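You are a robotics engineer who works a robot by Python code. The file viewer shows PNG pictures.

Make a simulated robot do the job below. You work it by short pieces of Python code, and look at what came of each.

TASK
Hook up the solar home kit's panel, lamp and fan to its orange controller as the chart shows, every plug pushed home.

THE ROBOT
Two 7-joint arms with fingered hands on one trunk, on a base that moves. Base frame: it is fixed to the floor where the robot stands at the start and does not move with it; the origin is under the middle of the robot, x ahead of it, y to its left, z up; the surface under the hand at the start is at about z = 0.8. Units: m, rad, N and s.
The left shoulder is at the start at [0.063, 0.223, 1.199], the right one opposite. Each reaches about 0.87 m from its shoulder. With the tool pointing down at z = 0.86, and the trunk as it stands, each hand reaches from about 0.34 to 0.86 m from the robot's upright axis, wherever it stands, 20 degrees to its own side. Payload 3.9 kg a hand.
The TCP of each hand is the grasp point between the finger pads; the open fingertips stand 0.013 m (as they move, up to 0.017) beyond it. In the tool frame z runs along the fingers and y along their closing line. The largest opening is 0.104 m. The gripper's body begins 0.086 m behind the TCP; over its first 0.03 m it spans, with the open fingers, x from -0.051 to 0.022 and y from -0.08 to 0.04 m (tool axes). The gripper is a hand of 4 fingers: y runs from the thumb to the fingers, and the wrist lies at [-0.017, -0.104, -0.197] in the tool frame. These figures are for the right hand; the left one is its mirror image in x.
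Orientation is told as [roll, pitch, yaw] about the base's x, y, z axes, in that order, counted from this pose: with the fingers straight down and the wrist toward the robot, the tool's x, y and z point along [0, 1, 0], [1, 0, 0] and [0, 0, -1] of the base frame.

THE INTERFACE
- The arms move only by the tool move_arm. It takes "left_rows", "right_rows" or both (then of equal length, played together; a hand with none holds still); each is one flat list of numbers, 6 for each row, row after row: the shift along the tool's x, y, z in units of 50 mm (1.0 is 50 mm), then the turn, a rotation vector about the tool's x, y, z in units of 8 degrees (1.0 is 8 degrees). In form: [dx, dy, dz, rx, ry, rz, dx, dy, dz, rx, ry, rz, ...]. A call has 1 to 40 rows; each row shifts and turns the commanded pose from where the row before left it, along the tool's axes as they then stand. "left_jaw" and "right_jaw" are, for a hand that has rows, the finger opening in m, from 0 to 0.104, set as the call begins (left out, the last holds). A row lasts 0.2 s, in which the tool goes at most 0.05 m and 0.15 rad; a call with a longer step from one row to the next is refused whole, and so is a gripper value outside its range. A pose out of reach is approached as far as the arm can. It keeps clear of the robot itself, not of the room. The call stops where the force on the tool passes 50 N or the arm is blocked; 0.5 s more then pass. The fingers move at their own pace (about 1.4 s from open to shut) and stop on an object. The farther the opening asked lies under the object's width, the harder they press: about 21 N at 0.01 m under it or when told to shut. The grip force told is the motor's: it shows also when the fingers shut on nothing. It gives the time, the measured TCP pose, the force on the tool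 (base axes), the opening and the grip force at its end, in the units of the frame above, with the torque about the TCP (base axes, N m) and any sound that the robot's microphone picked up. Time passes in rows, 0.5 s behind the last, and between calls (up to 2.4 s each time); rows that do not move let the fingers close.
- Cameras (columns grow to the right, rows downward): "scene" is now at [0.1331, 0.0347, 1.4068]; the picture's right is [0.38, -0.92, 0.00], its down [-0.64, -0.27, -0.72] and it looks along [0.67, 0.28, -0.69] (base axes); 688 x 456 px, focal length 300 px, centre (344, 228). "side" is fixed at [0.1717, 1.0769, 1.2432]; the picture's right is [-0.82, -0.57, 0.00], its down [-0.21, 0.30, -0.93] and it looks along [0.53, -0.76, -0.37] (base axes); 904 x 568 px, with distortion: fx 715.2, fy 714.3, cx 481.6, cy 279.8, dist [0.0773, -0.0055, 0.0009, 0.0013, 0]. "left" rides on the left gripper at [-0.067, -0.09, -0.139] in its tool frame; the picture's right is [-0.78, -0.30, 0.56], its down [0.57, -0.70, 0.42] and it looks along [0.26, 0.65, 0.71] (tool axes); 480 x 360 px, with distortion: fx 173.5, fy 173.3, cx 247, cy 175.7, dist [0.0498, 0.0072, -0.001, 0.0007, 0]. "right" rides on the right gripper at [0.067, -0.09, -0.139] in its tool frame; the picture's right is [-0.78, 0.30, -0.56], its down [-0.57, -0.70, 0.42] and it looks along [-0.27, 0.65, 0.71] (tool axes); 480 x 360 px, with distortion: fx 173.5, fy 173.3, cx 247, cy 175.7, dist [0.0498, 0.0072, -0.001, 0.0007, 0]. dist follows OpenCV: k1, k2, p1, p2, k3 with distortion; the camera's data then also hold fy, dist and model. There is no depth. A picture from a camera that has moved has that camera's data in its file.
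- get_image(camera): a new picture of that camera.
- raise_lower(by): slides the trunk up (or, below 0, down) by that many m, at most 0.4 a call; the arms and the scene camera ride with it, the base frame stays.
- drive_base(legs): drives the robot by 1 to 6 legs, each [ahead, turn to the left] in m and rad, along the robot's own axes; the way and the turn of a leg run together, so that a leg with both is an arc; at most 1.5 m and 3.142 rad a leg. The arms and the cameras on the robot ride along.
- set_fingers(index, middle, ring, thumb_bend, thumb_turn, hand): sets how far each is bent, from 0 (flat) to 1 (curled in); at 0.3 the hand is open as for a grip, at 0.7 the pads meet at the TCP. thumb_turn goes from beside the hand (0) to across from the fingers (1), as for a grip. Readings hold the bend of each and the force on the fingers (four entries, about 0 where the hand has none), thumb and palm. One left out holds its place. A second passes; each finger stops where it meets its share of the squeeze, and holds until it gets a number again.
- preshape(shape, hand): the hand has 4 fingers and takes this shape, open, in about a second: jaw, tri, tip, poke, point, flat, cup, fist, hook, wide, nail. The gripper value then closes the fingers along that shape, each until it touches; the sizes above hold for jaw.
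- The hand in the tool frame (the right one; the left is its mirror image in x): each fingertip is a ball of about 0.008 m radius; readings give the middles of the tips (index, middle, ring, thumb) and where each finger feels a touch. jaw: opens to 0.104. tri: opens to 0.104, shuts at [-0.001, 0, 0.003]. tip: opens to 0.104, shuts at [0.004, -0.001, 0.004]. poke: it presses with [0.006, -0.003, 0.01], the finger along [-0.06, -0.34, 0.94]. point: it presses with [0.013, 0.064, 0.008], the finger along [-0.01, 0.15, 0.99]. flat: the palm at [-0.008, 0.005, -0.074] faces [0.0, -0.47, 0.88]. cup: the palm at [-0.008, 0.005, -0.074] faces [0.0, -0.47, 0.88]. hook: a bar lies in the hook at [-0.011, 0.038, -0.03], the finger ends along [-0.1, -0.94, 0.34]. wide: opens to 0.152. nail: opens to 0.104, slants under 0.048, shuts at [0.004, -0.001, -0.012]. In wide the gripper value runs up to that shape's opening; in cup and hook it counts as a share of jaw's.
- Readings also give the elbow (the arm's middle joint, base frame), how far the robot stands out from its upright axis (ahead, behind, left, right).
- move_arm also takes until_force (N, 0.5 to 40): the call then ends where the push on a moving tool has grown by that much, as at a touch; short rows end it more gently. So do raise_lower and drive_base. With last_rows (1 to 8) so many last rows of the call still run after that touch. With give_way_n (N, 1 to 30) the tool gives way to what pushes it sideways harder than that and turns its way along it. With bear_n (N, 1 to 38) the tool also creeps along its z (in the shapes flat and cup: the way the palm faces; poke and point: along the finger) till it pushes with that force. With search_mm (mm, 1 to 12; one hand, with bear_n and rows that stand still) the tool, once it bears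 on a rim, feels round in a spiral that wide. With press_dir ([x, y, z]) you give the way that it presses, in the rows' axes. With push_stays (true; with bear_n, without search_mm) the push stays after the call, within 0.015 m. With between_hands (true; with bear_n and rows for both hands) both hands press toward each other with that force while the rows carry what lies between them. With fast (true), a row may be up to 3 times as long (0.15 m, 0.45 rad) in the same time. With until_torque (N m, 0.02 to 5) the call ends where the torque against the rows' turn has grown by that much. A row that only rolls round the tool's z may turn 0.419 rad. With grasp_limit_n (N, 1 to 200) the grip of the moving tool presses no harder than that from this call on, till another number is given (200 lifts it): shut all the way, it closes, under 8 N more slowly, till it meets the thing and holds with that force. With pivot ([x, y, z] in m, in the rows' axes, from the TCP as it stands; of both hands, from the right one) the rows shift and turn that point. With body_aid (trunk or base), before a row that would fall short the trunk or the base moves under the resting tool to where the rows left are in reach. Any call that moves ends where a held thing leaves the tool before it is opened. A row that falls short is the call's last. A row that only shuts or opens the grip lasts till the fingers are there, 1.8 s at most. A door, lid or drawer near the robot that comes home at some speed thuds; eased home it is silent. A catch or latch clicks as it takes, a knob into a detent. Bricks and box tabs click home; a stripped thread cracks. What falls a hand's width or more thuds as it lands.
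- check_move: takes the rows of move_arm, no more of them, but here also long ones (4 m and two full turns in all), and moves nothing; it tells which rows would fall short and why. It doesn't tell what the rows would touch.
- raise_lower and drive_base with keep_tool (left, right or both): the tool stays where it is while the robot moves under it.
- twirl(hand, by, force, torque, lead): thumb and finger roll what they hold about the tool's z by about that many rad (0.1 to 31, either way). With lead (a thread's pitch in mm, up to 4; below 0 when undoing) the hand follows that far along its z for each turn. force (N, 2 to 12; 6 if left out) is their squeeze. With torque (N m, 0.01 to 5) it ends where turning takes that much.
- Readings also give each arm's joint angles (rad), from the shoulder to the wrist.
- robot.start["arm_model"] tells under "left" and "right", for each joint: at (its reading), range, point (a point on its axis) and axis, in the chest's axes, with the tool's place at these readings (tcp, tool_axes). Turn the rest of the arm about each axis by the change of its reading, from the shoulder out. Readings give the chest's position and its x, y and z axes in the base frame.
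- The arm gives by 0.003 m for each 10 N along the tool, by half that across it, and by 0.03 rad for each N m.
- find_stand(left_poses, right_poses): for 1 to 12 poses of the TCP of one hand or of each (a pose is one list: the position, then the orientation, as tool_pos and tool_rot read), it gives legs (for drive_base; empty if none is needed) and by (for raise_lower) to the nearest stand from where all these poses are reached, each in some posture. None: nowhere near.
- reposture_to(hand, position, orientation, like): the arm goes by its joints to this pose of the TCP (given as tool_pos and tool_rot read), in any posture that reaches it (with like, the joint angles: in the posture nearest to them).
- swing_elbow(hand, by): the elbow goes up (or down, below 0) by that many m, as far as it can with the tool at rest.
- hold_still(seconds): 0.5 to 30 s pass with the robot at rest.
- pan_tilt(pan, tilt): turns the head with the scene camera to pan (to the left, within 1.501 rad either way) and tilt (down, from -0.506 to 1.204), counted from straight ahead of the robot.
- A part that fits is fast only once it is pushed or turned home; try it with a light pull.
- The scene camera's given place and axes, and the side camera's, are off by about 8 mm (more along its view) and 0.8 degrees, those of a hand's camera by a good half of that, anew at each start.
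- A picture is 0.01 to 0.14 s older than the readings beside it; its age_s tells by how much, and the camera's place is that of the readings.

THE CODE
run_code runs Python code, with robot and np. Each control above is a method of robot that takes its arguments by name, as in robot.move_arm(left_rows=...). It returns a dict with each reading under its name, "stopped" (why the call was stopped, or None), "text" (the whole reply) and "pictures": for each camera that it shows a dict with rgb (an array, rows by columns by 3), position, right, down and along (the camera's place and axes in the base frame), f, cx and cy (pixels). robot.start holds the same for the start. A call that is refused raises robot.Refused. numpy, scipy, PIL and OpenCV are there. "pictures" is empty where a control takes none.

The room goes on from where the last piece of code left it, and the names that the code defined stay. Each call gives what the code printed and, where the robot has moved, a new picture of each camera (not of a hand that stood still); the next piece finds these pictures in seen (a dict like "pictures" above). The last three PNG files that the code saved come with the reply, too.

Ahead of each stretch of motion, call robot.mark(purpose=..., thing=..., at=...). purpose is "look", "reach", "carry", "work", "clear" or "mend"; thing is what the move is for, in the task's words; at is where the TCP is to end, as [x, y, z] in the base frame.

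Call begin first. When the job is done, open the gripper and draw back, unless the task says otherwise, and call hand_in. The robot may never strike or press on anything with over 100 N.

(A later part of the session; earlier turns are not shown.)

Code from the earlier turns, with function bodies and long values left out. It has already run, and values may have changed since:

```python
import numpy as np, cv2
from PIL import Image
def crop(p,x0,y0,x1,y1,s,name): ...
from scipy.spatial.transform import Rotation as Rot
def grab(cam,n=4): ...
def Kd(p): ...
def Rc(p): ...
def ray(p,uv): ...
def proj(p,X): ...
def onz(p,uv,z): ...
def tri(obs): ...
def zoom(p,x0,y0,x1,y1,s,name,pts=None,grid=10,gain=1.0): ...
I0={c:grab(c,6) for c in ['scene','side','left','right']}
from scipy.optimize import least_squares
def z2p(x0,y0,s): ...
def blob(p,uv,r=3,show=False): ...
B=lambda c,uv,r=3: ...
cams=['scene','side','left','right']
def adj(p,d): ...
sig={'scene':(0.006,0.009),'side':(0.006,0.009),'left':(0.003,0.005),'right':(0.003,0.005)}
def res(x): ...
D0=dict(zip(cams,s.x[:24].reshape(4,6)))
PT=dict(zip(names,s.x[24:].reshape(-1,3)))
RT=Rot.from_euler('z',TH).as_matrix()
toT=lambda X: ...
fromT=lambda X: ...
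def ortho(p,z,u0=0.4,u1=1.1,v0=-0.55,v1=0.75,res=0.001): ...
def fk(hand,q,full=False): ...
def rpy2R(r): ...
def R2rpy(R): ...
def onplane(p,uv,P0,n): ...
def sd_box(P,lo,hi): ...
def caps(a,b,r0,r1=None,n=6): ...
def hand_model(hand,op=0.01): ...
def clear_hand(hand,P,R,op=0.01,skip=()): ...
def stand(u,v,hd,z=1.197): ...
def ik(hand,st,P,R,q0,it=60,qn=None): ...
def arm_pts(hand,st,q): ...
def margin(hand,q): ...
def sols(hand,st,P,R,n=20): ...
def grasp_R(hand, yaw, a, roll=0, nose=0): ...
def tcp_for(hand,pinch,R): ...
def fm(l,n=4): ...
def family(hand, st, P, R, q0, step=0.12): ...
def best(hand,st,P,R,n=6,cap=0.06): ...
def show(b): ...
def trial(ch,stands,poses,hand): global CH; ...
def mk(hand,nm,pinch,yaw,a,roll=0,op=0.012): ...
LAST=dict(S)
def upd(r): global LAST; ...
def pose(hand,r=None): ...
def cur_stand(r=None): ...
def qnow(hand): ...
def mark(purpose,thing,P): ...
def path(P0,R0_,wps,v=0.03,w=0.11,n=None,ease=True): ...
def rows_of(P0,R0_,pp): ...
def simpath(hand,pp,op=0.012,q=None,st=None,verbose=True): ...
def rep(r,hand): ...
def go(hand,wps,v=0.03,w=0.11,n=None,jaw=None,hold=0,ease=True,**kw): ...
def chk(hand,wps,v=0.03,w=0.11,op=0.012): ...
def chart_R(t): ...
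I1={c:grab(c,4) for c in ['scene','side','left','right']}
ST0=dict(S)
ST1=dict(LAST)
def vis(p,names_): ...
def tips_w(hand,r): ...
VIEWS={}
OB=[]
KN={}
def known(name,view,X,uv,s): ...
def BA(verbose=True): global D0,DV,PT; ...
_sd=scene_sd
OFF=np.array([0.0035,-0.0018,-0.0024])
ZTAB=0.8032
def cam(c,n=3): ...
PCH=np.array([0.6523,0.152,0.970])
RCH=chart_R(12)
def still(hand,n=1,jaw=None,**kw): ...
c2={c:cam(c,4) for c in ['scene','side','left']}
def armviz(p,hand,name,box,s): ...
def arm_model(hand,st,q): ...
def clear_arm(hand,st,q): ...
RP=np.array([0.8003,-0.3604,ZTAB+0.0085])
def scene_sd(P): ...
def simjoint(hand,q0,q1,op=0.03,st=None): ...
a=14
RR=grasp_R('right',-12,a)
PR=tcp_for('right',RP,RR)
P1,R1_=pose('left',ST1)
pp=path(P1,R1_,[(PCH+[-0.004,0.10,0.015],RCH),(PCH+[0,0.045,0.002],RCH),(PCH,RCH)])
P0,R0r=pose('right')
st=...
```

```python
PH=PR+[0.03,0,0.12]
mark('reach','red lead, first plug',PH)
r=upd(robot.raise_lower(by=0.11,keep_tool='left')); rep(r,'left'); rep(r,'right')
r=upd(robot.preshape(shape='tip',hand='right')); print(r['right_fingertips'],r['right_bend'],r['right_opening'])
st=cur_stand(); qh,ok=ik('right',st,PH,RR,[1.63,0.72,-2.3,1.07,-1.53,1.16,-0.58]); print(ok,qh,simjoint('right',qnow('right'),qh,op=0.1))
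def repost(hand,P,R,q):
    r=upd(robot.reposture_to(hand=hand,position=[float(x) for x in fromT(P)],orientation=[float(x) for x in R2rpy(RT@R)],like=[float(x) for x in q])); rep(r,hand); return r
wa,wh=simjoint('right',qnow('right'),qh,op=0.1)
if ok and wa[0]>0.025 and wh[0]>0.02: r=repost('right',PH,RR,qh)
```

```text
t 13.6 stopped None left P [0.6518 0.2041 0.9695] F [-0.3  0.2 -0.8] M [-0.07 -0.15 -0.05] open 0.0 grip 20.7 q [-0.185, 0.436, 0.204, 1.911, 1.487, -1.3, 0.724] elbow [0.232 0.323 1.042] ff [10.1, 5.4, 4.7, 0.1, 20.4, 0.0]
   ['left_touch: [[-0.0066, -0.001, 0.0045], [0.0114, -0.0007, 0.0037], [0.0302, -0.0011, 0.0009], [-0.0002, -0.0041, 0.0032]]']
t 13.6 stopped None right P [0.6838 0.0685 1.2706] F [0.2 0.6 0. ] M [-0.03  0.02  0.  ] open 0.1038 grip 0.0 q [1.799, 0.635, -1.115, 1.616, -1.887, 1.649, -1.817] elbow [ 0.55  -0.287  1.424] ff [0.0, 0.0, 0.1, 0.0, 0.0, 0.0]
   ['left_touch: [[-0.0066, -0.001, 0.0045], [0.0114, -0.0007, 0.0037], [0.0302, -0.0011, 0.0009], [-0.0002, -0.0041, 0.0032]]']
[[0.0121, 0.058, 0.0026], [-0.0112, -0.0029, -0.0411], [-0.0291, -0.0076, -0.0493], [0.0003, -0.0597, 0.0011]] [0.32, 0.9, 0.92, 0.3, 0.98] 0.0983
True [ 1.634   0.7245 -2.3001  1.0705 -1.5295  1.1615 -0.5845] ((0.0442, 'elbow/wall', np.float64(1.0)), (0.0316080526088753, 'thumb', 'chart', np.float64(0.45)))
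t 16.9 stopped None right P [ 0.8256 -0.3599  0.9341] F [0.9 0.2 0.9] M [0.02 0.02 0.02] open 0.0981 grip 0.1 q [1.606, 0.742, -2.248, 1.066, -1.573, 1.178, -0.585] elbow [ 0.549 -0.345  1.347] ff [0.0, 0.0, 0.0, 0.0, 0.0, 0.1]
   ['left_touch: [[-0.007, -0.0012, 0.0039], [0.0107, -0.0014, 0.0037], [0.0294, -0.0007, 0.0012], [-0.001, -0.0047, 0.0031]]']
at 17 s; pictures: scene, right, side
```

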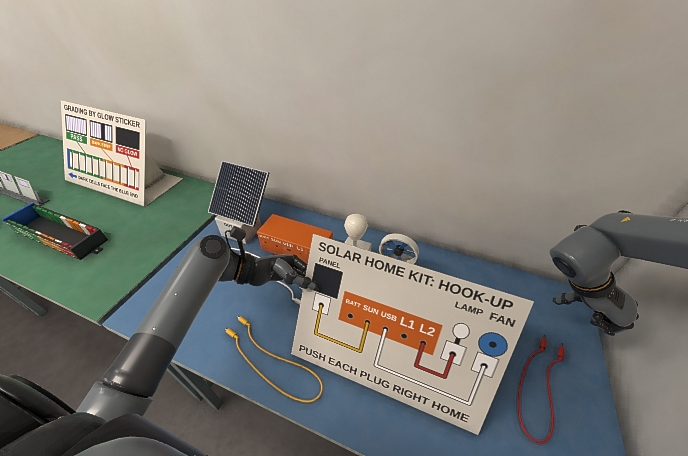

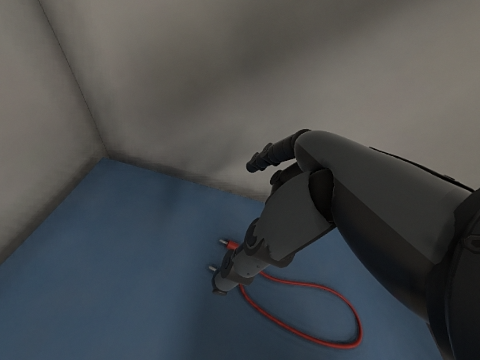

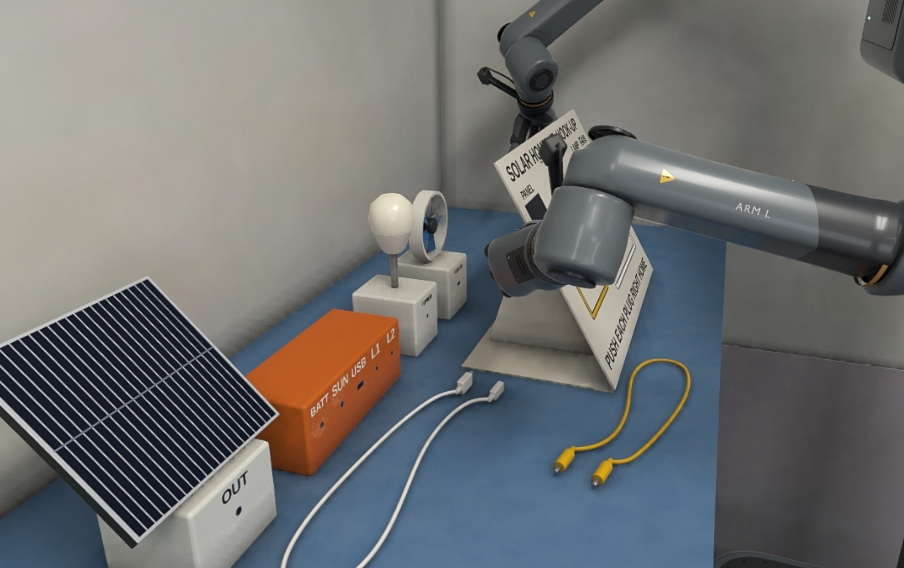

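```python
c3={c:cam(c,3) for c in ['scene','right']}
def plugpts(front,yaw,z,L=0.024,pin=0.011,tail=0.010):
    d=np.array([np.cos(np.radians(yaw)),np.sin(np.radians(yaw)),0]); f=np.array([front[0],front[1],z])
    return np.array([f+d*pin,f,f-d*L,f-d*(L+tail)])
pts=plugpts((0.815,-0.3635),-12,ZTAB+0.0055)
zoom(c3['right'],195,220,275,300,12,'a.png',pts=proj(c3['right'],fromT(pts)),gain=1.6)
mark('reach','red lead, first plug',PR)
r=go('right',[(PR+[0.018,0,0.06],RR),(PR+[0,0,0.018],RR)],v=0.02,jaw=0.024)
print(r['right_fingertips'],clear_arm('right',cur_stand(),qnow('right')))
c4={c:cam(c,3) for c in ['scene','right']}
zoom(c4['right'],190,150,330,290,8,'b.png',pts=proj(c4['right'],np.vstack([fromT(pts),tips_w('right',LAST)[[0,3]]])),gain=1.8)
zoom(c4['scene'],510,290,640,400,8,'c.png',pts=proj(c4['scene'],np.vstack([fromT(pts),tips_w('right',LAST)[[0,3]]])),gain=1.8)
```

```text
t 19.0 stopped None right P [ 0.7967 -0.3597  0.8329] F [ 0.1  0.4 -0.6] M [-0.02  0.01  0.01] open 0.0249 grip 0.0 q [1.382, 0.637, -2.196, 0.944, -1.691, 1.108, -0.48] elbow [ 0.551 -0.335  1.279] ff [0.0, 0.0, 0.0, 0.0, 0.0, 0.0]
   ['left_touch: [[-0.007, -0.0013, 0.0039], [0.0115, -0.0007, 0.0041], [0.0304, -0.0015, 0.0008], [-0.001, -0.0042, 0.003]]', "right joints allow a turn about the tool's z of: [1.047, -1.396]"]
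[[0.0077, 0.0175, 0.0043], [-0.0109, -0.0042, -0.046], [-0.0302, -0.0074, -0.054], [0.0001, -0.0215, 0.0035]] (0.035, 'hous/chart')
at 19 s; pictures: scene, right, side, a.png, b.png, c.png
```

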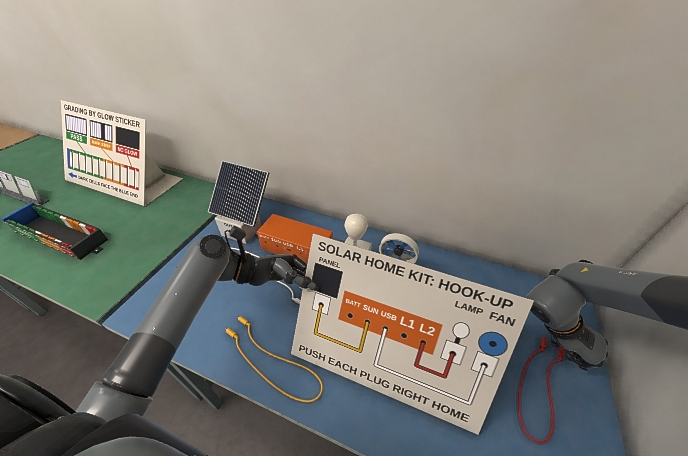

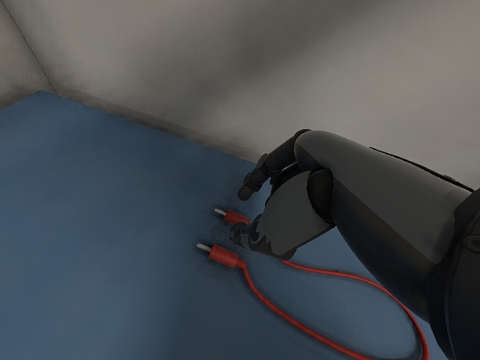

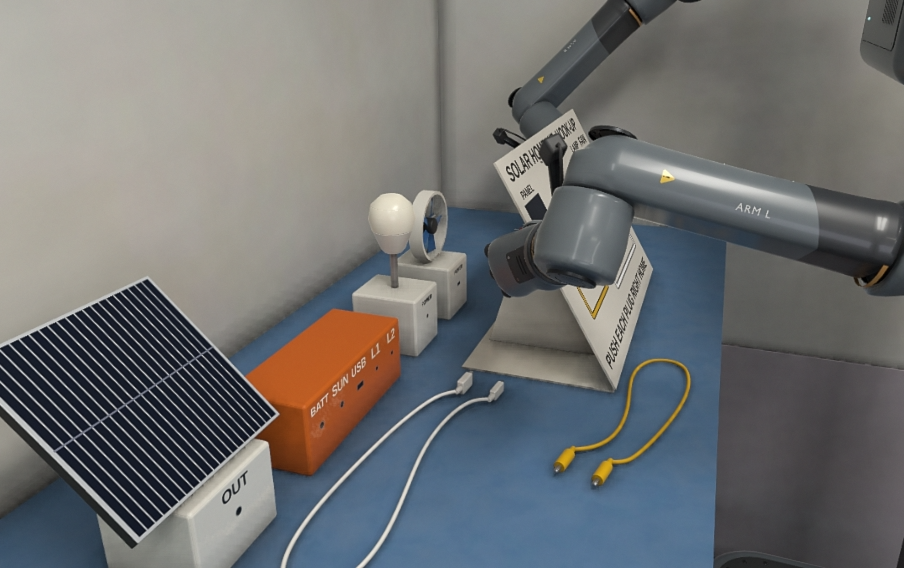

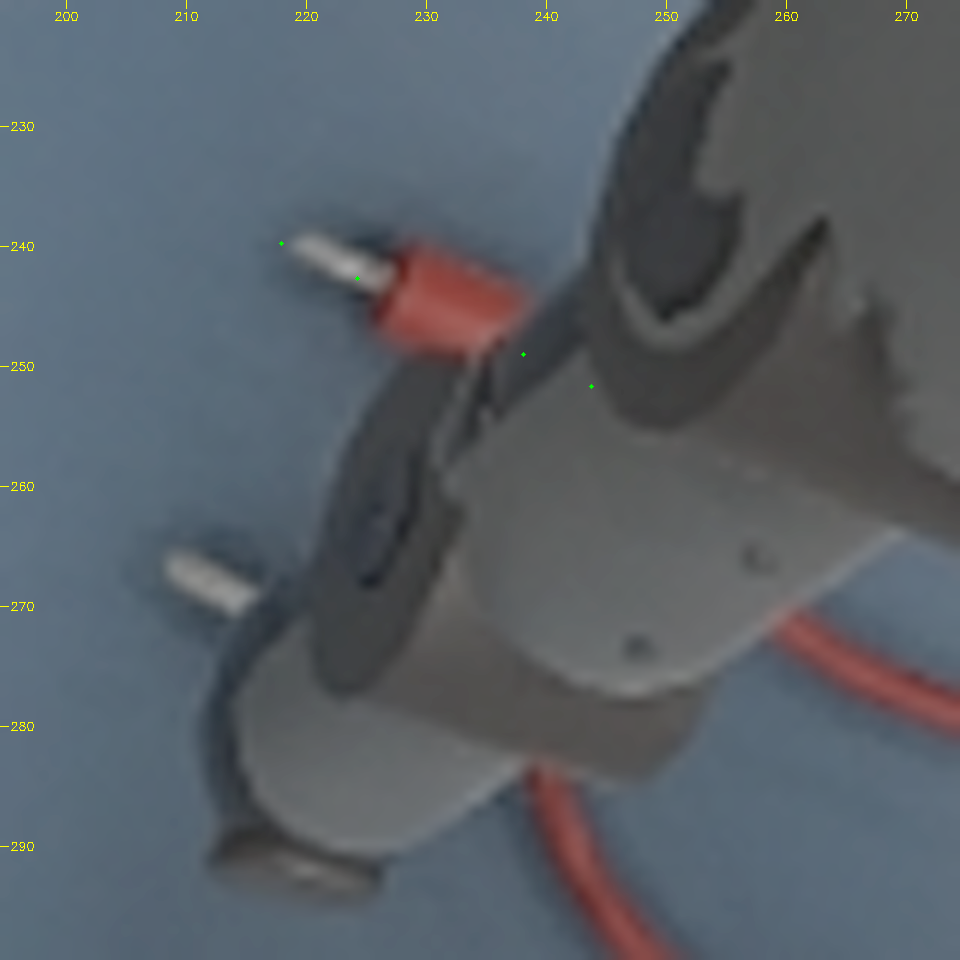

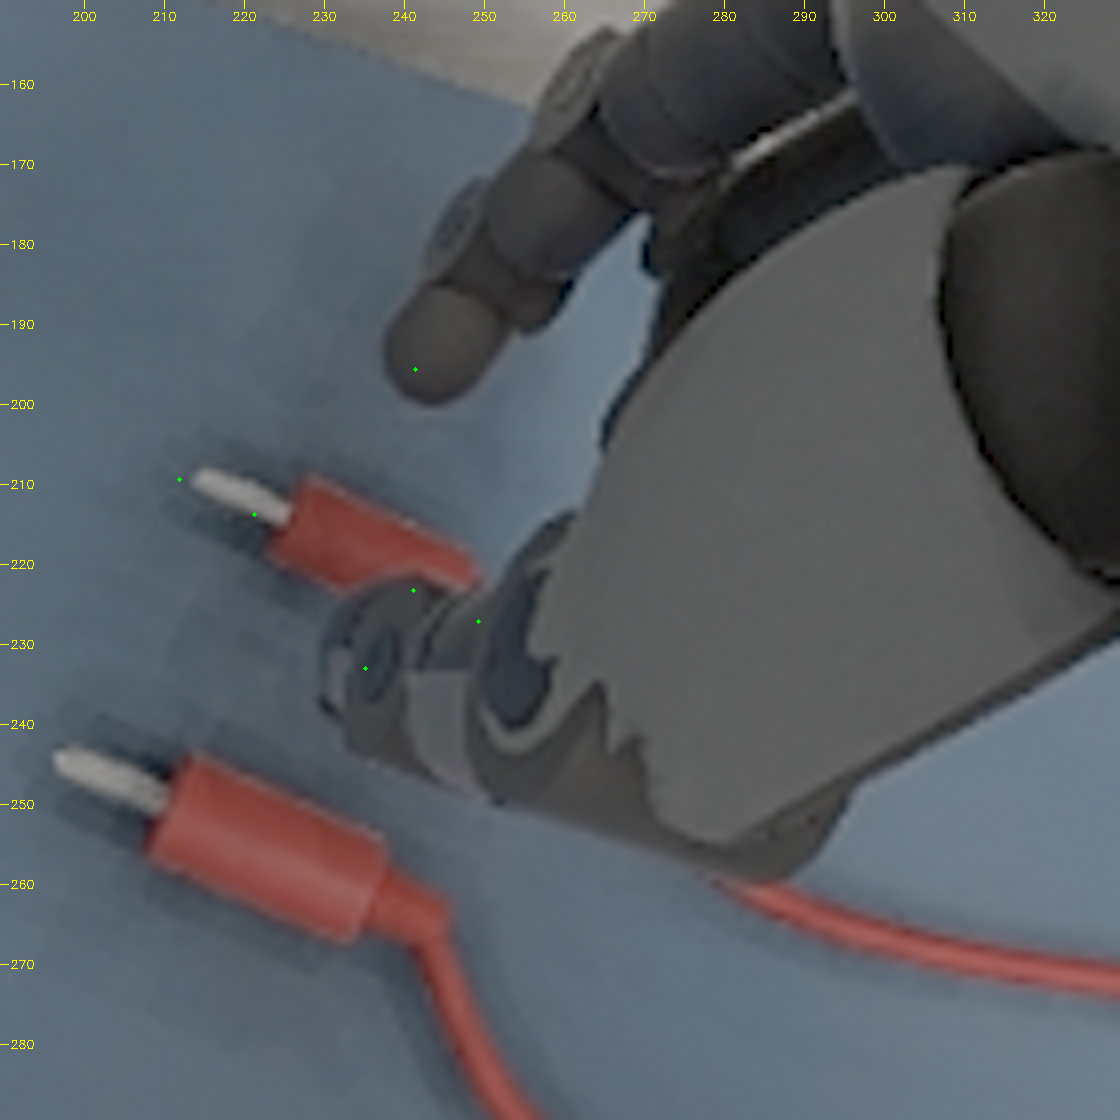

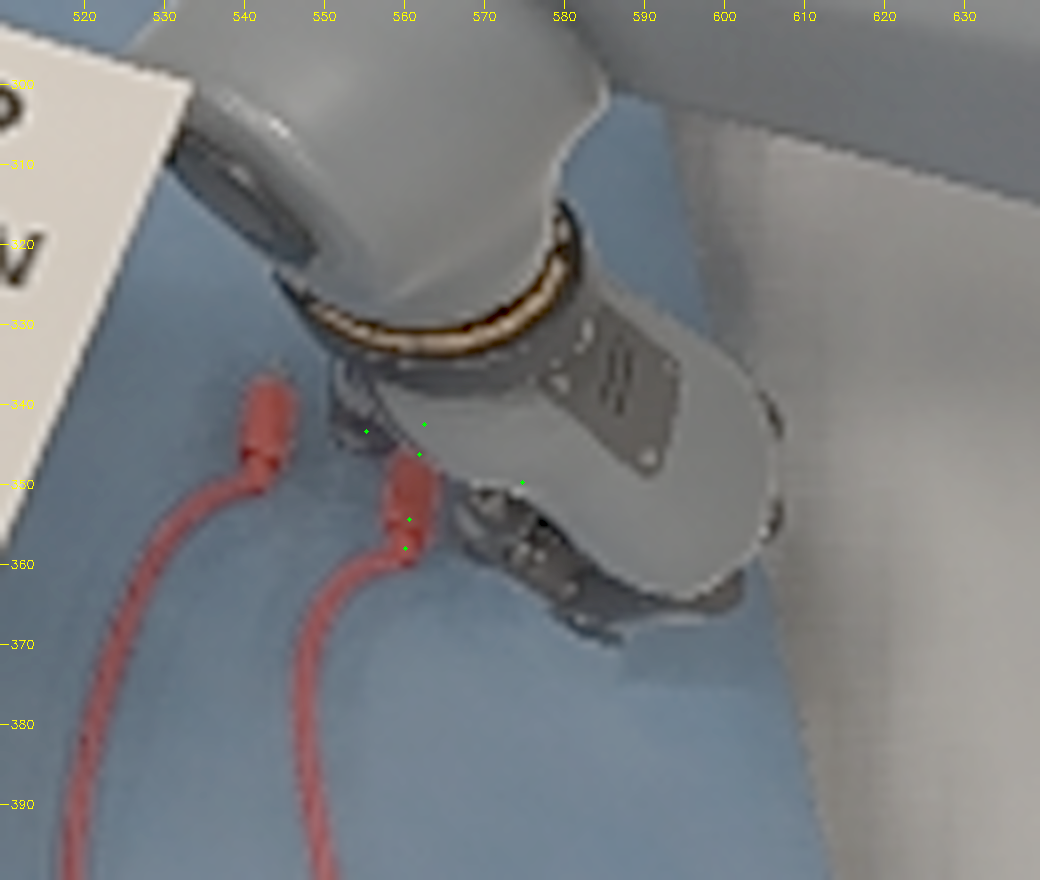

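```python
print(toT(c4['right']['raw']['position']), (np.array(c4['right']['raw']['position'])-LAST['right_tool_pos'])@rpy2R(LAST['right_tool_rot']))
print((np.array(I1['right']['position'])-ST1['right_tool_pos'])@rpy2R(ST1['right_tool_rot']),(np.array(I0['right']['position'])-ST0['right_tool_pos'])@rpy2R(ST0['right_tool_rot']))
for p,s_ in[(c4['right']['raw'],LAST),(I1['right'],ST1),(I0['right'],ST0)]: print(Rot.from_matrix(rpy2R(s_['right_tool_rot']).T@Rc(p)).as_rotvec())
q=adj(I1['right'],D0['right']); a1=zoom(q,200,130,300,300,6,None,pts=proj(q,tips_w('right',ST1)),gain=1.8)
q=adj(I1['left'],D0['left']); a2=zoom(q,195,135,295,305,6,None,pts=proj(q,tips_w('left',ST1)),gain=1.8)
Image.fromarray(np.hstack([a1,a2])).save('a.png')
s3=c3['right']['state']; zoom(c3['right'],200,130,300,300,6,'b.png',pts=proj(c3['right'],tips_w('right',s3)[[0,3]]),gain=1.8)
```

```text
[ 0.8444 -0.2789  0.9829] [ 0.0659 -0.0882 -0.1385]
[ 0.0691 -0.0899 -0.1378] [ 0.0682 -0.0903 -0.1388]
[-0.6271  0.8195  2.441 ]
[-0.6293  0.8195  2.4406]
[-0.6279  0.8163  2.4402]
at 19 s; pictures: a.png, b.png
```

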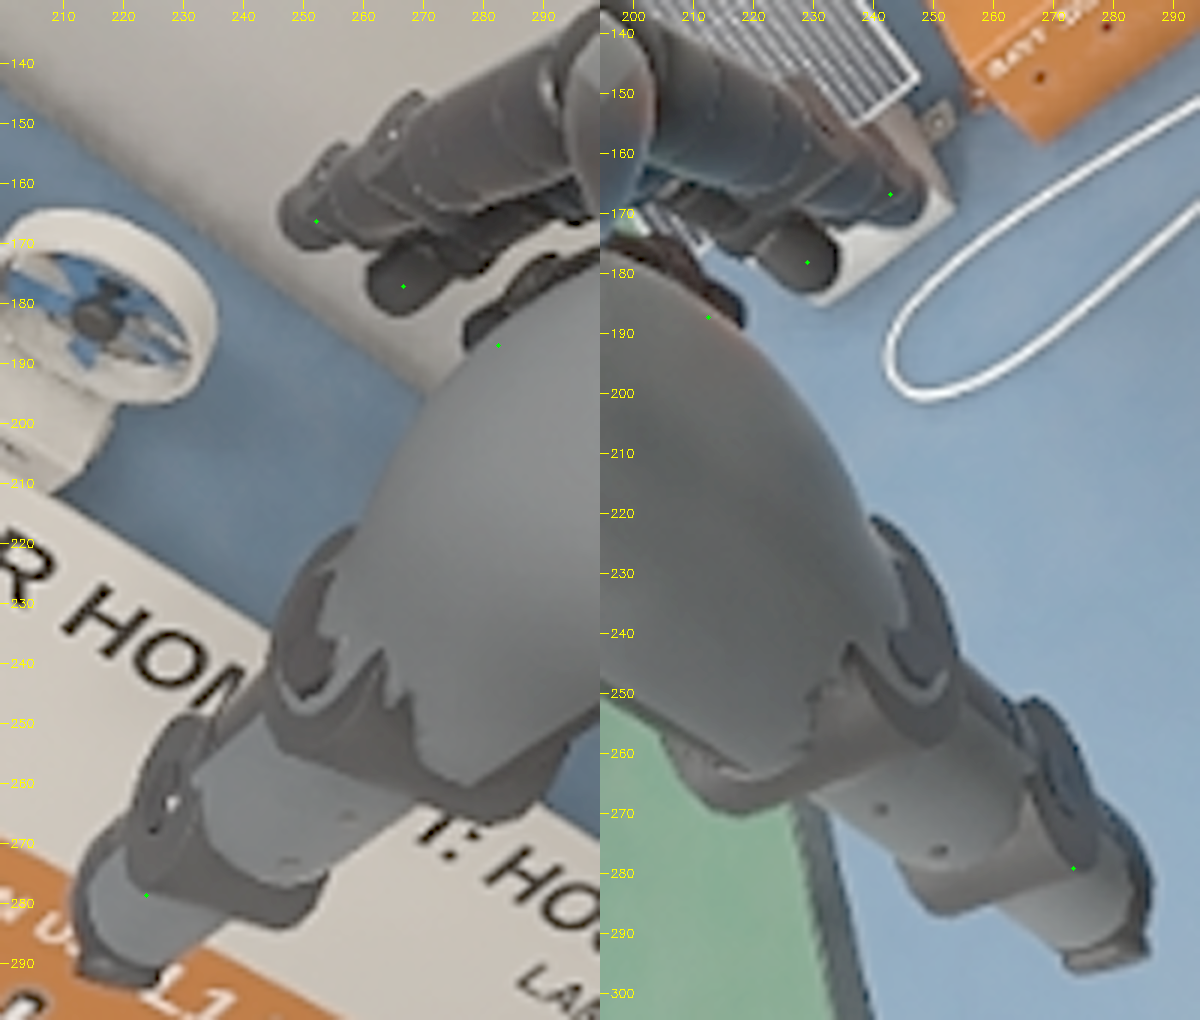

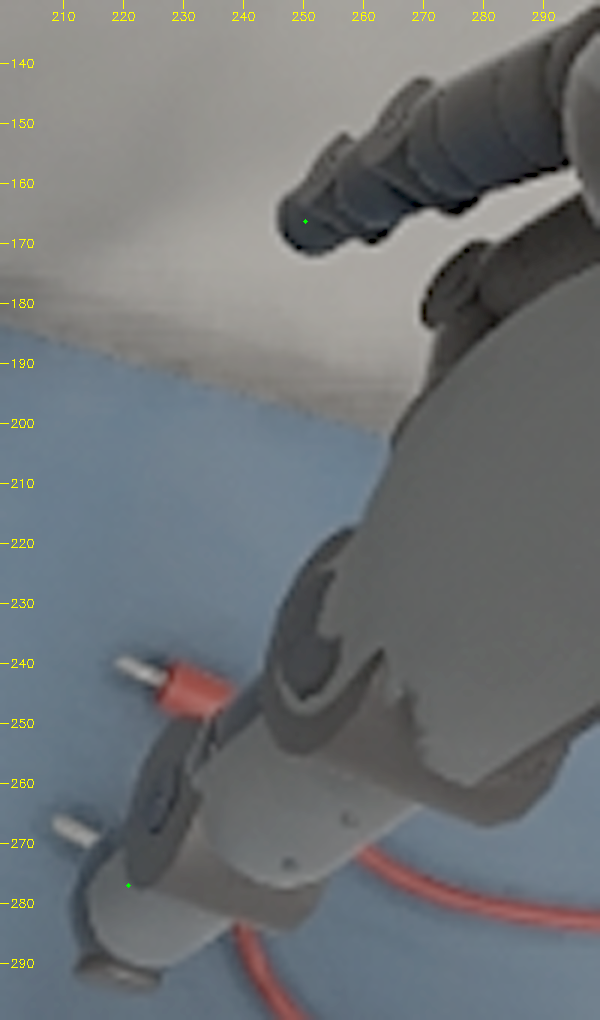

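```python
Rm=Rot.from_rotvec([[-0.6271,0.8195,2.441],[-0.6293,0.8195,2.4406],[-0.6279,0.8163,2.4402]]).mean().as_matrix()
Mx=np.diag([-1,1,1.])
MOUNT={'right':(np.array([0.0672,-0.0897,-0.1388]),Rm),'left':(np.array([-0.0672,-0.0897,-0.1388]),Mx@Rm@Mx)}
for p,s_ in[(I1['left'],ST1),(I0['left'],ST0),(c2['left']['raw'],c2['left']['state'])]: print((np.array(p['position'])-s_['left_tool_pos'])@rpy2R(s_['left_tool_rot']),Rot.from_matrix(MOUNT['left'][1].T@rpy2R(s_['left_tool_rot']).T@Rc(p)).as_rotvec())
def setpose(p,P,R):
    q=dict(p); q['position']=np.array(P); q['right'],q['down'],q['along']=R.T; return q
def fuse(p,h,s_):
    R=rpy2R(s_[h+'_tool_rot']); P=np.array(s_[h+'_tool_pos'])+R@MOUNT[h][0]
    return setpose(p,(P+p['position'])/2,Rot.from_matrix([R@MOUNT[h][1],Rc(p)]).mean().as_matrix())
def intool(p,h): return setpose(p,*MOUNT[h])
for h in['left','right']:
    VIEWS[h+'0']=(h,fuse(I0[h],h,ST0)); VIEWS[h+'1']=(h,fuse(I1[h],h,ST1)); VIEWS[h+'T']=(h,intool(I1[h],h))
VIEWS['left2']=('left',fuse(c2['left']['raw'],'left',c2['left']['state']))
l2=z2p(0,0,7)
for n,XY,r_ in [('USB',(420,351),14),('L1',(770,547),5),('L2',(1026,688),4)]: OB.append(('left2',n,blob(c2['left'],l2(*XY),r_),0.4))
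for n in['LAMP','FAN']: OB.append(('left2',n,blob(c2['left'],proj(c2['left'],PT[n]),4),0.4))
ra=z2p(200,130,6); la=lambda X,Y:z2p(195,135,6)(X-600,Y); rb=z2p(190,150,8)
known('t1','rightT',ST1['right_fingertips'][0],ra(313,215),0.5); known('t2','rightT',ST1['right_fingertips'][1],ra(400,283),0.5)
known('t3','rightT',c4['right']['state']['right_fingertips'][0],rb(445,344),0.5); known('t4','rightT',s3['right_fingertips'][0],ra(312,220),0.5)
known('t5','leftT',ST1['left_fingertips'][0],la(891,193),0.5); known('t6','leftT',ST1['left_fingertips'][1],la(806,260),0.5)
known('t7','rightT',ST1['right_fingertips'][3],ra(137,897),1.2);known('t8','leftT',ST1['left_fingertips'][3],la(1090,882),1.2)
import inspect
def BA(verbose=True):
    global D0,PT,DV
    nm=[n for n in dict.fromkeys(o[1] for o in OB) if n not in KN]; vs=list(VIEWS); mv=[v for v in vs if VIEWS[v][0]!='side' and v[-1]!='T']
    by={v:[o for o in OB if o[0]==v] for v in vs}
    def un(x):
        D=dict(zip(cams,x[:24].reshape(4,6))); E=dict(zip(mv,x[24:24+6*len(mv)].reshape(-1,6))); X=dict(zip(nm,x[24+6*len(mv):].reshape(-1,3))); return D,E,X
    def f(x):
        D,E,X=un(x); X.update(KN); r=[]
        for v in vs:
            c,p=VIEWS[v]; q=adj(p,D[c]+E.get(v,0))
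            if by[v]:
                uv=np.atleast_2d(proj(q,np.array([X[o[1]] for o in by[v]])))
                r+=list(((uv-np.array([o[2] for o in by[v]]))/np.array([[o[3]] for o in by[v]])).ravel())
            if v in E: r+=list(E[v][:3]/0.0008)+list(E[v][3:]/0.0012)
        for c in cams: r+=list(D[c][:3]/sig[c][0])+list(D[c][3:]/sig[c][1])
        for n in['BATT','SUN','USB','L1','OUT','LAMP','FAN']: r.append((X[n][2]-X['L2'][2])/0.0002)
        for n in['ctlBFL','pbBFR','lampBFL','lampBFR','fanBFL']: r.append((X[n][2]-X['ctlBFR'][2])/0.001)
        r+=[(X['chTL'][2]-X['chTR'][2])/0.0005,(X['chBL'][2]-X['chBR'][2])/0.0005]
        return np.array(r)
    x0=np.r_[np.concatenate([D0[c] for c in cams]),np.zeros(6*len(mv)),np.concatenate([PT[n] for n in nm])]
    s=least_squares(f,x0,loss='soft_l1',x_scale=1e-3,max_nfev=25)
    D0,DV,X=un(s.x); PT.update(X)
    if verbose:
        print('rms',np.sqrt(np.mean(s.fun**2))); 
        for c in cams: print(c,D0[c])
        for v in DV: print(v,DV[v])
        for n in['OUT','BATT','SUN','USB','L1','L2','LAMP','FAN','ctlBFR','lampBFL']: print(n,toT(PT[n]))
        al={**PT,**KN}
        for o in OB:
            c,p=VIEWS[o[0]]; e=proj(adj(p,D0[c]+DV.get(o[0],0)),al[o[1]])-o[2]
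            if np.linalg.norm(e)>max(1.0,2.5*o[3]) or o[1] in KN: print('res',o[0],o[1],e)
BA()
def cam(c,n=3):
    p=grab(c,n); return mkcam(p,c,dict(LAST))
def mkcam(p,c,s_):
    raw=fuse(p,c,s_) if c in('left','right') else p
    q=adj(raw,D0[c]); q['raw']=p; q['state']=s_; q['cam']=c
    if c in('left','right'): q['tool']=adj(intool(p,c),D0[c])
    return q
def toolpose(q):
    R=Rc(q)@Rc(q['tool']).T; return toT(q['position']-R@q['tool']['position']),RT.T@R
q4=mkcam(c4['right']['raw'],'right',c4['right']['state'])
print('tool',toolpose(q4)[0])
for n,XY in[('tip',(192,479)),('front',(286,518)),('R1tip',(54,757)),('R1front',(168,803)),('R1rear',(362,890)),('R1tail',(443,924))]: print(n,toT(onz(q4,rb(*XY),ZTAB+0.0057)))
```

```text
[-0.0679 -0.0892 -0.1399] [ 0.0004  0.0013 -0.0001]
[-0.0649 -0.0882 -0.1401] [ 0.0012  0.0007 -0.0008]
[-0.0678 -0.0895 -0.1386] [0.0025 0.0022 0.0006]
rms 0.4696585708922403
scene [-0.0017  0.0066  0.0063 -0.004   0.0147  0.0006]
side [ 0.0004  0.0032  0.0025 -0.0034  0.003  -0.0024]
left [-0.0034 -0.003   0.0035 -0.003   0.0005  0.006 ]
right [ 0.0013 -0.0008  0.0035  0.0004  0.0035  0.005 ]
scene0 [-0.      0.0001 -0.0001 -0.     -0.0001 -0.    ]
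left0 [ 0.0001 -0.     -0.0004  0.0002  0.0001  0.0001]
right0 [ 0.0002 -0.0002 -0.      0.0002  0.0002  0.0003]
scene1 [ 0.     -0.0001  0.0002 -0.      0.0002  0.    ]
left1 [-0.0002 -0.      0.0001 -0.0002 -0.0001 -0.0001]
right1 [ 0.0001  0.      0.     -0.0002 -0.     -0.0001]
left2 [-0.     -0.0001 -0.     -0.0001 -0.0001  0.0002]
OUT [0.8102 0.587  0.8457]
BATT [0.8098 0.4567 0.8458]
SUN [0.8096 0.4169 0.8457]
USB [0.8092 0.3768 0.8458]
L1 [0.8093 0.3366 0.8458]
L2 [0.8091 0.2967 0.8458]
LAMP [0.8088 0.1865 0.8457]
FAN [0.8087 0.0662 0.8458]
ctlBFR [0.8105 0.2743 0.8029]
lampBFL [0.8105 0.2223 0.8032]
res side0 k1 [ 0.17   -0.8898]
res side0 k2 [-0.768   0.7849]
res side0 k3 [ 0.2908 -0.2409]
res side0 k4 [-0.9819  0.6183]
res side0 k5 [ 0.681  -0.7214]
res rightT t1 [-0.0201  0.0477]
res rightT t2 [ 0.0504 -0.3545]
res rightT t3 [-1.3764  2.3086]
res rightT t4 [ 0.4136 -0.0003]
res leftT t5 [ 0.0298 -0.0176]
res leftT t6 [0.3231 0.2903]
res rightT t7 [ 0.3808 -1.2053]
res leftT t8 [-1.9282 -1.3731]
tool [ 0.796  -0.3603  0.8326]
tip [ 0.8258 -0.365   0.8089]
front [ 0.8123 -0.3629  0.8089]
R1tip [ 0.8334 -0.3276  0.8089]
R1front [ 0.8195 -0.3251  0.8089]
R1rear [ 0.795  -0.32    0.8089]
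R1tail [ 0.7846 -0.3182  0.8089]
at 19 s; pictures: none, as the robot has not moved
```

```python
OFF=np.array([0.003,-0.0022,-0.0028]); ZTAB=0.803
def gripframe(hand,w):
    h=w/2+0.008; I=np.array([0.0071+0.05*w*0.5,h-0.0005,0.0042]); T=np.array([0,-h-0.0005,0.0033])
    if hand=='left': I[0]*=-1
    y=(I-T)/np.linalg.norm(I-T); z=np.array([0,0,1.])-y*y[2]; z/=np.linalg.norm(z)
    return (I+T)/2,np.c_[np.cross(y,z),y,z]
def gpose(hand,pinch,yaw,a,roll=0,w=0.012):
    c,G=gripframe(hand,w); R=grasp_R(hand,yaw,a,roll)@G.T
    return np.array(pinch)-R@c,R
def rel(hand,wps,start,**kw):
    # rows from a given estimate of the present pose
    v=kw.pop('v',0.03);w=kw.pop('w',0.11);n=kw.pop('n',None);jaw=kw.pop('jaw',None);hold=kw.pop('hold',0);ease=kw.pop('ease',True)
    pp=path(start[0],start[1],wps,v,w,n,ease); a={hand+'_rows':rows_of(start[0],start[1],pp)+[0.]*6*hold}
    if jaw is not None: a[hand+'_jaw']=jaw
    r=upd(robot.move_arm(**a,**kw)); rep(r,hand); return r
RP=np.array([0.7976,-0.3601,ZTAB+0.008])
PR,RR=gpose('right',RP,-11,14)
start=toolpose(q4)
wps=[(PR+[0,0,0.007],RR),(PR+[0,0,-0.003],RR)]
simpath('right',path(*start,wps,v=0.004,w=0.06),op=0.024)
print(robot.check_move(right_rows=rows_of(*start,path(*start,wps,v=0.004,w=0.06)))['text'])
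```

```text
right rows 9 fail 0 arm (0.0356, 'hous/chart', 0) hand (-0.003539844007854613, 'index', 'table', 8) margin 0.38 q [ 1.28  0.55 -2.12  0.71 -1.56  1.19 -0.46] elbow [ 0.546 -0.32   1.24 ]
every row is in reach
right fingertips at the last pose, as now bent (base frame): [[0.868, -0.134, 0.809], [0.841, -0.109, 0.854], [0.821, -0.103, 0.857], [0.866, -0.094, 0.809]]
at 19 s; pictures: scene, side
```

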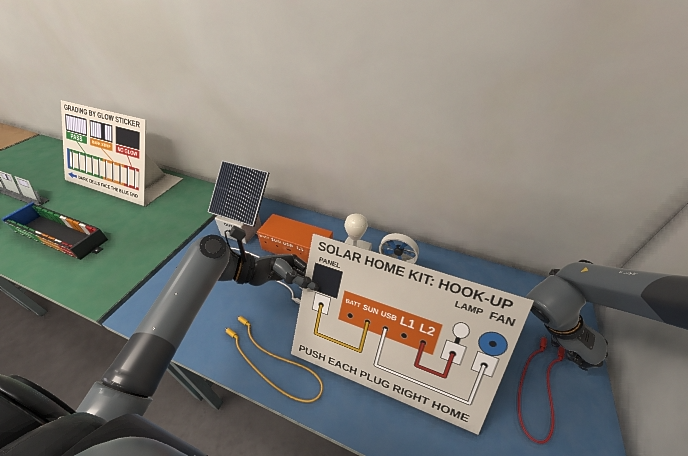

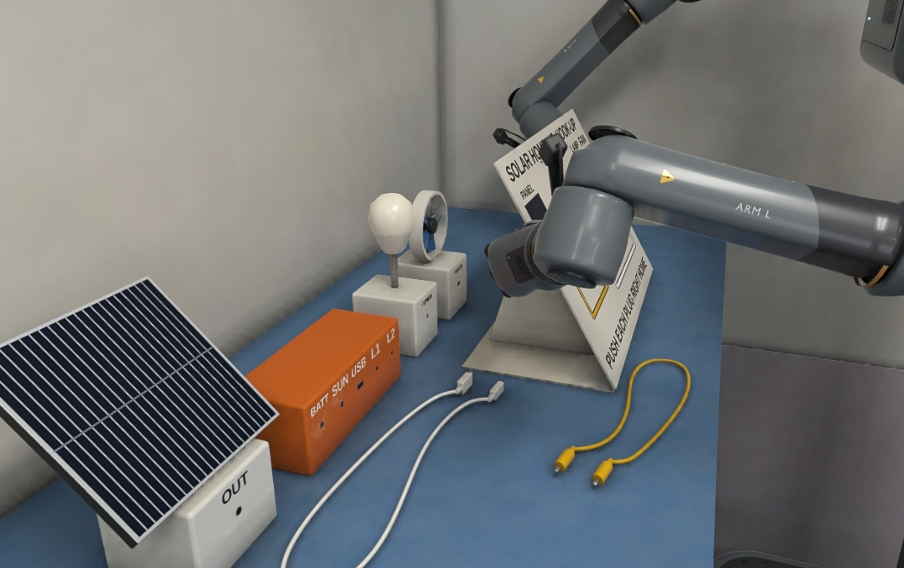

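```python
mark('reach','red lead, first plug',PR)
r=rel('right',wps,start,v=0.003,w=0.06,jaw=0.020,until_force=2.0,ease=False)
print(r['right_fingertips'],r.get('right_touch'))
c5=cam('right',3); print(toolpose(c5)[0],PR)
zoom(c5,190,160,290,260,10,'a.png',pts=proj(c5['tool'],np.array(LAST['right_fingertips'])[[0,3]]),gain=1.8)
```

```text
t 21.4 stopped stopped in row 8 (right hand): the force on the tool changed by as much as was asked; the commanded pose now lies on the row's line, as far along as the tool got right P [ 0.7927 -0.3579  0.8127] F [-0.9 -0.2  0.5] M [ 0.04 -0.02 -0.03] open 0.0197 grip 0.1 q [1.278, 0.552, -2.121, 0.714, -1.567, 1.201, -0.461] elbow [ 0.547 -0.32   1.24 ] ff [0.0, 0.0, 0.0, 0.0, 0.4, 0.0]
   ['left_touch: [[-0.0077, -0.0012, 0.0037], [0.0104, -0.0017, 0.0049], [0.0302, -0.0008, -0.0003], [0.0002, -0.0043, 0.0024]]', 'right_touch: [-, -, -, [-0.0072, -0.0199, 0.0127]]', "right joints allow a turn about the tool's z of: [0.524, -1.571]"]
[[0.0082, 0.0171, 0.0036], [-0.0109, -0.0042, -0.046], [-0.0302, -0.0074, -0.054], [-0.0002, -0.0182, 0.0026]] [None, None, None, [-0.0072, -0.0199, 0.0127]]
[ 0.7922 -0.3575  0.8127] [ 0.7933 -0.3587  0.8137]
at 21 s; pictures: scene, right, side, a.png
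```

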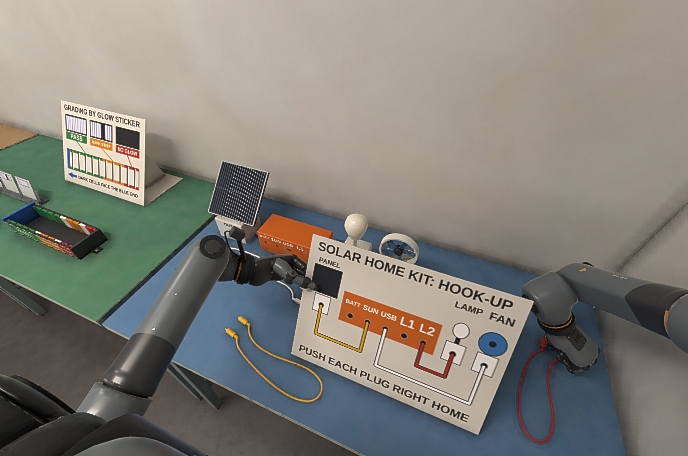

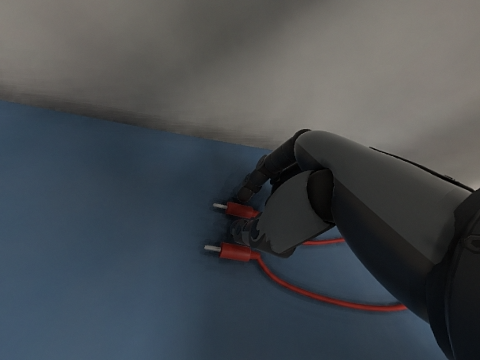

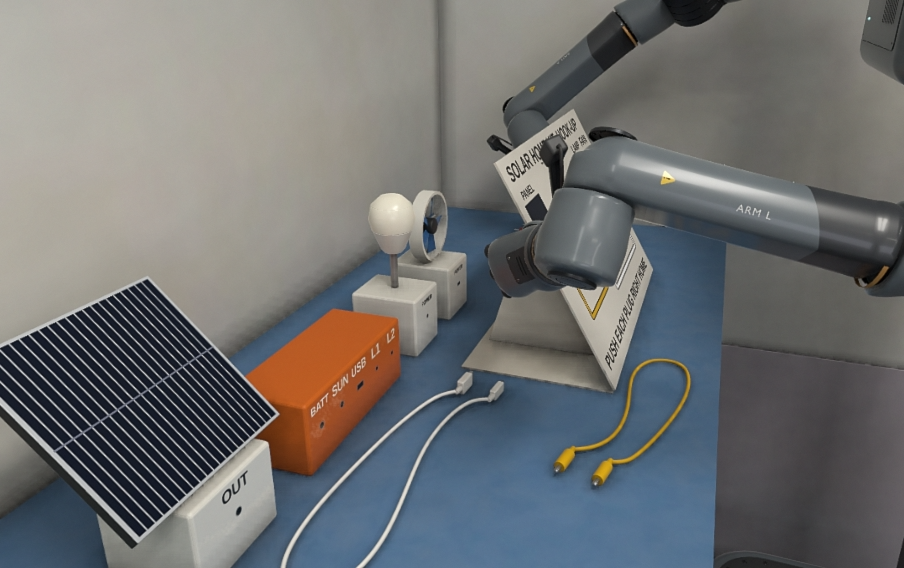

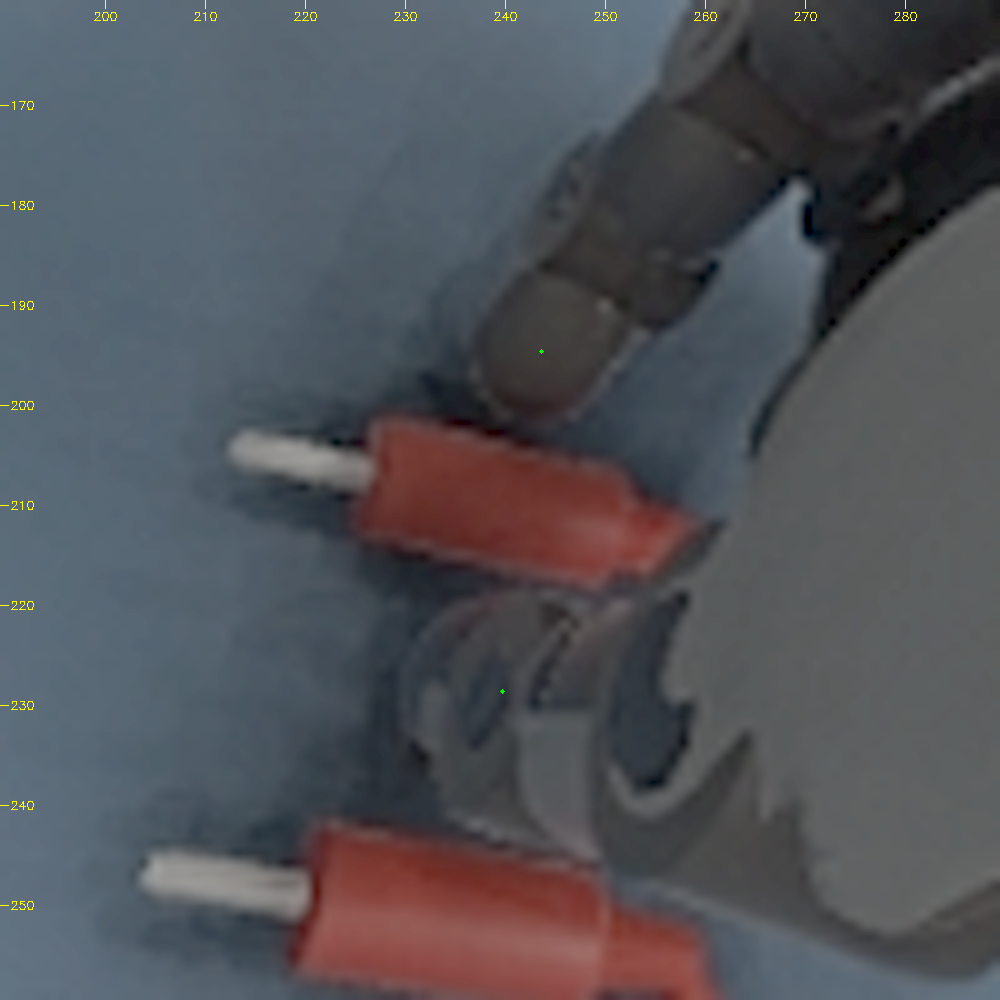

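```python
mark('carry','red lead, first plug',PR+[0.01,0,0.03])
r=still('right',1,0.0); print(r['right_fingertips'])
c6=cam('right',3)
a1=zoom(c6,200,175,280,245,8,None,pts=proj(c6['tool'],np.array(LAST['right_fingertips'])[[0,3]]),gain=1.8)
P,R=pose('right')
if 0.006<r['right_opening']<0.016:
    r=go('right',[(P+[0.004,0,0.03],R)],v=0.008); print(r['right_fingertips'])
    c7=cam('right',3)
    a2=zoom(c7,200,175,280,245,8,None,pts=proj(c7['tool'],np.array(LAST['right_fingertips'])[[0,3]]),gain=1.8)
    a1=np.hstack([a1,a2])
Image.fromarray(a1).save('a.png')
```

```text
t 22.4 stopped None right P [ 0.7917 -0.3584  0.8124] F [-0.4  0.5  2.9] M [-0.   -0.05 -0.01] open 0.007 grip 21.0 q [1.279, 0.553, -2.122, 0.717, -1.569, 1.201, -0.459] elbow [ 0.547 -0.321  1.243] ff [12.2, 0.1, 0.0, 0.1, 12.7, 0.0]
   ['left_mean force: [-0.05, 0.04, -0.08]', 'left_touch: [[-0.0067, -0.0003, 0.0041], [0.01, -0.0008, 0.003], [0.0299, -0.0018, -0.0013], [0.0002, -0.0045, 0.0032]]', 'right_mean force: [-0.3, -0.07, 0.91]', 'right_touch: [[0.005, 0.0027, 0.0049], -, -, [-0.0011, -0.0059, 0.0049]]', "right joints allow a turn about the tool's z of: [0.524, -1.571]"]
[[0.0074, 0.0069, 0.0032], [-0.0109, -0.0029, -0.0485], [-0.03, -0.0069, -0.0563], [-0.0032, -0.0105, 0.0027]]
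t 23.9 stopped stopped in row 4 (right hand): the held thing left the tool; the commanded pose is now the measured one right P [ 0.7936 -0.3585  0.8232] F [0.3 1.3 0. ] M [-0.01  0.   -0.04] open 0.0 grip 21.3 q [1.306, 0.578, -2.121, 0.757, -1.571, 1.211, -0.45] elbow [ 0.549 -0.324  1.251] ff [0.1, 0.1, 0.0, 0.0, 0.0, 0.0]
   ['left_touch: [[-0.0074, -0.0018, 0.0037], [0.0104, -0.0015, 0.0033], [0.0304, -0.001, 0.0], [0.0002, -0.0044, 0.003]]', "right joints allow a turn about the tool's z of: [0.698, -1.571]"]
[[0.007, -0.0009, 0.002], [-0.0112, -0.003, -0.0463], [-0.0305, -0.007, -0.0546], [-0.0031, -0.0018, 0.0018]]
at 24 s; pictures: scene, right, side, a.png
```

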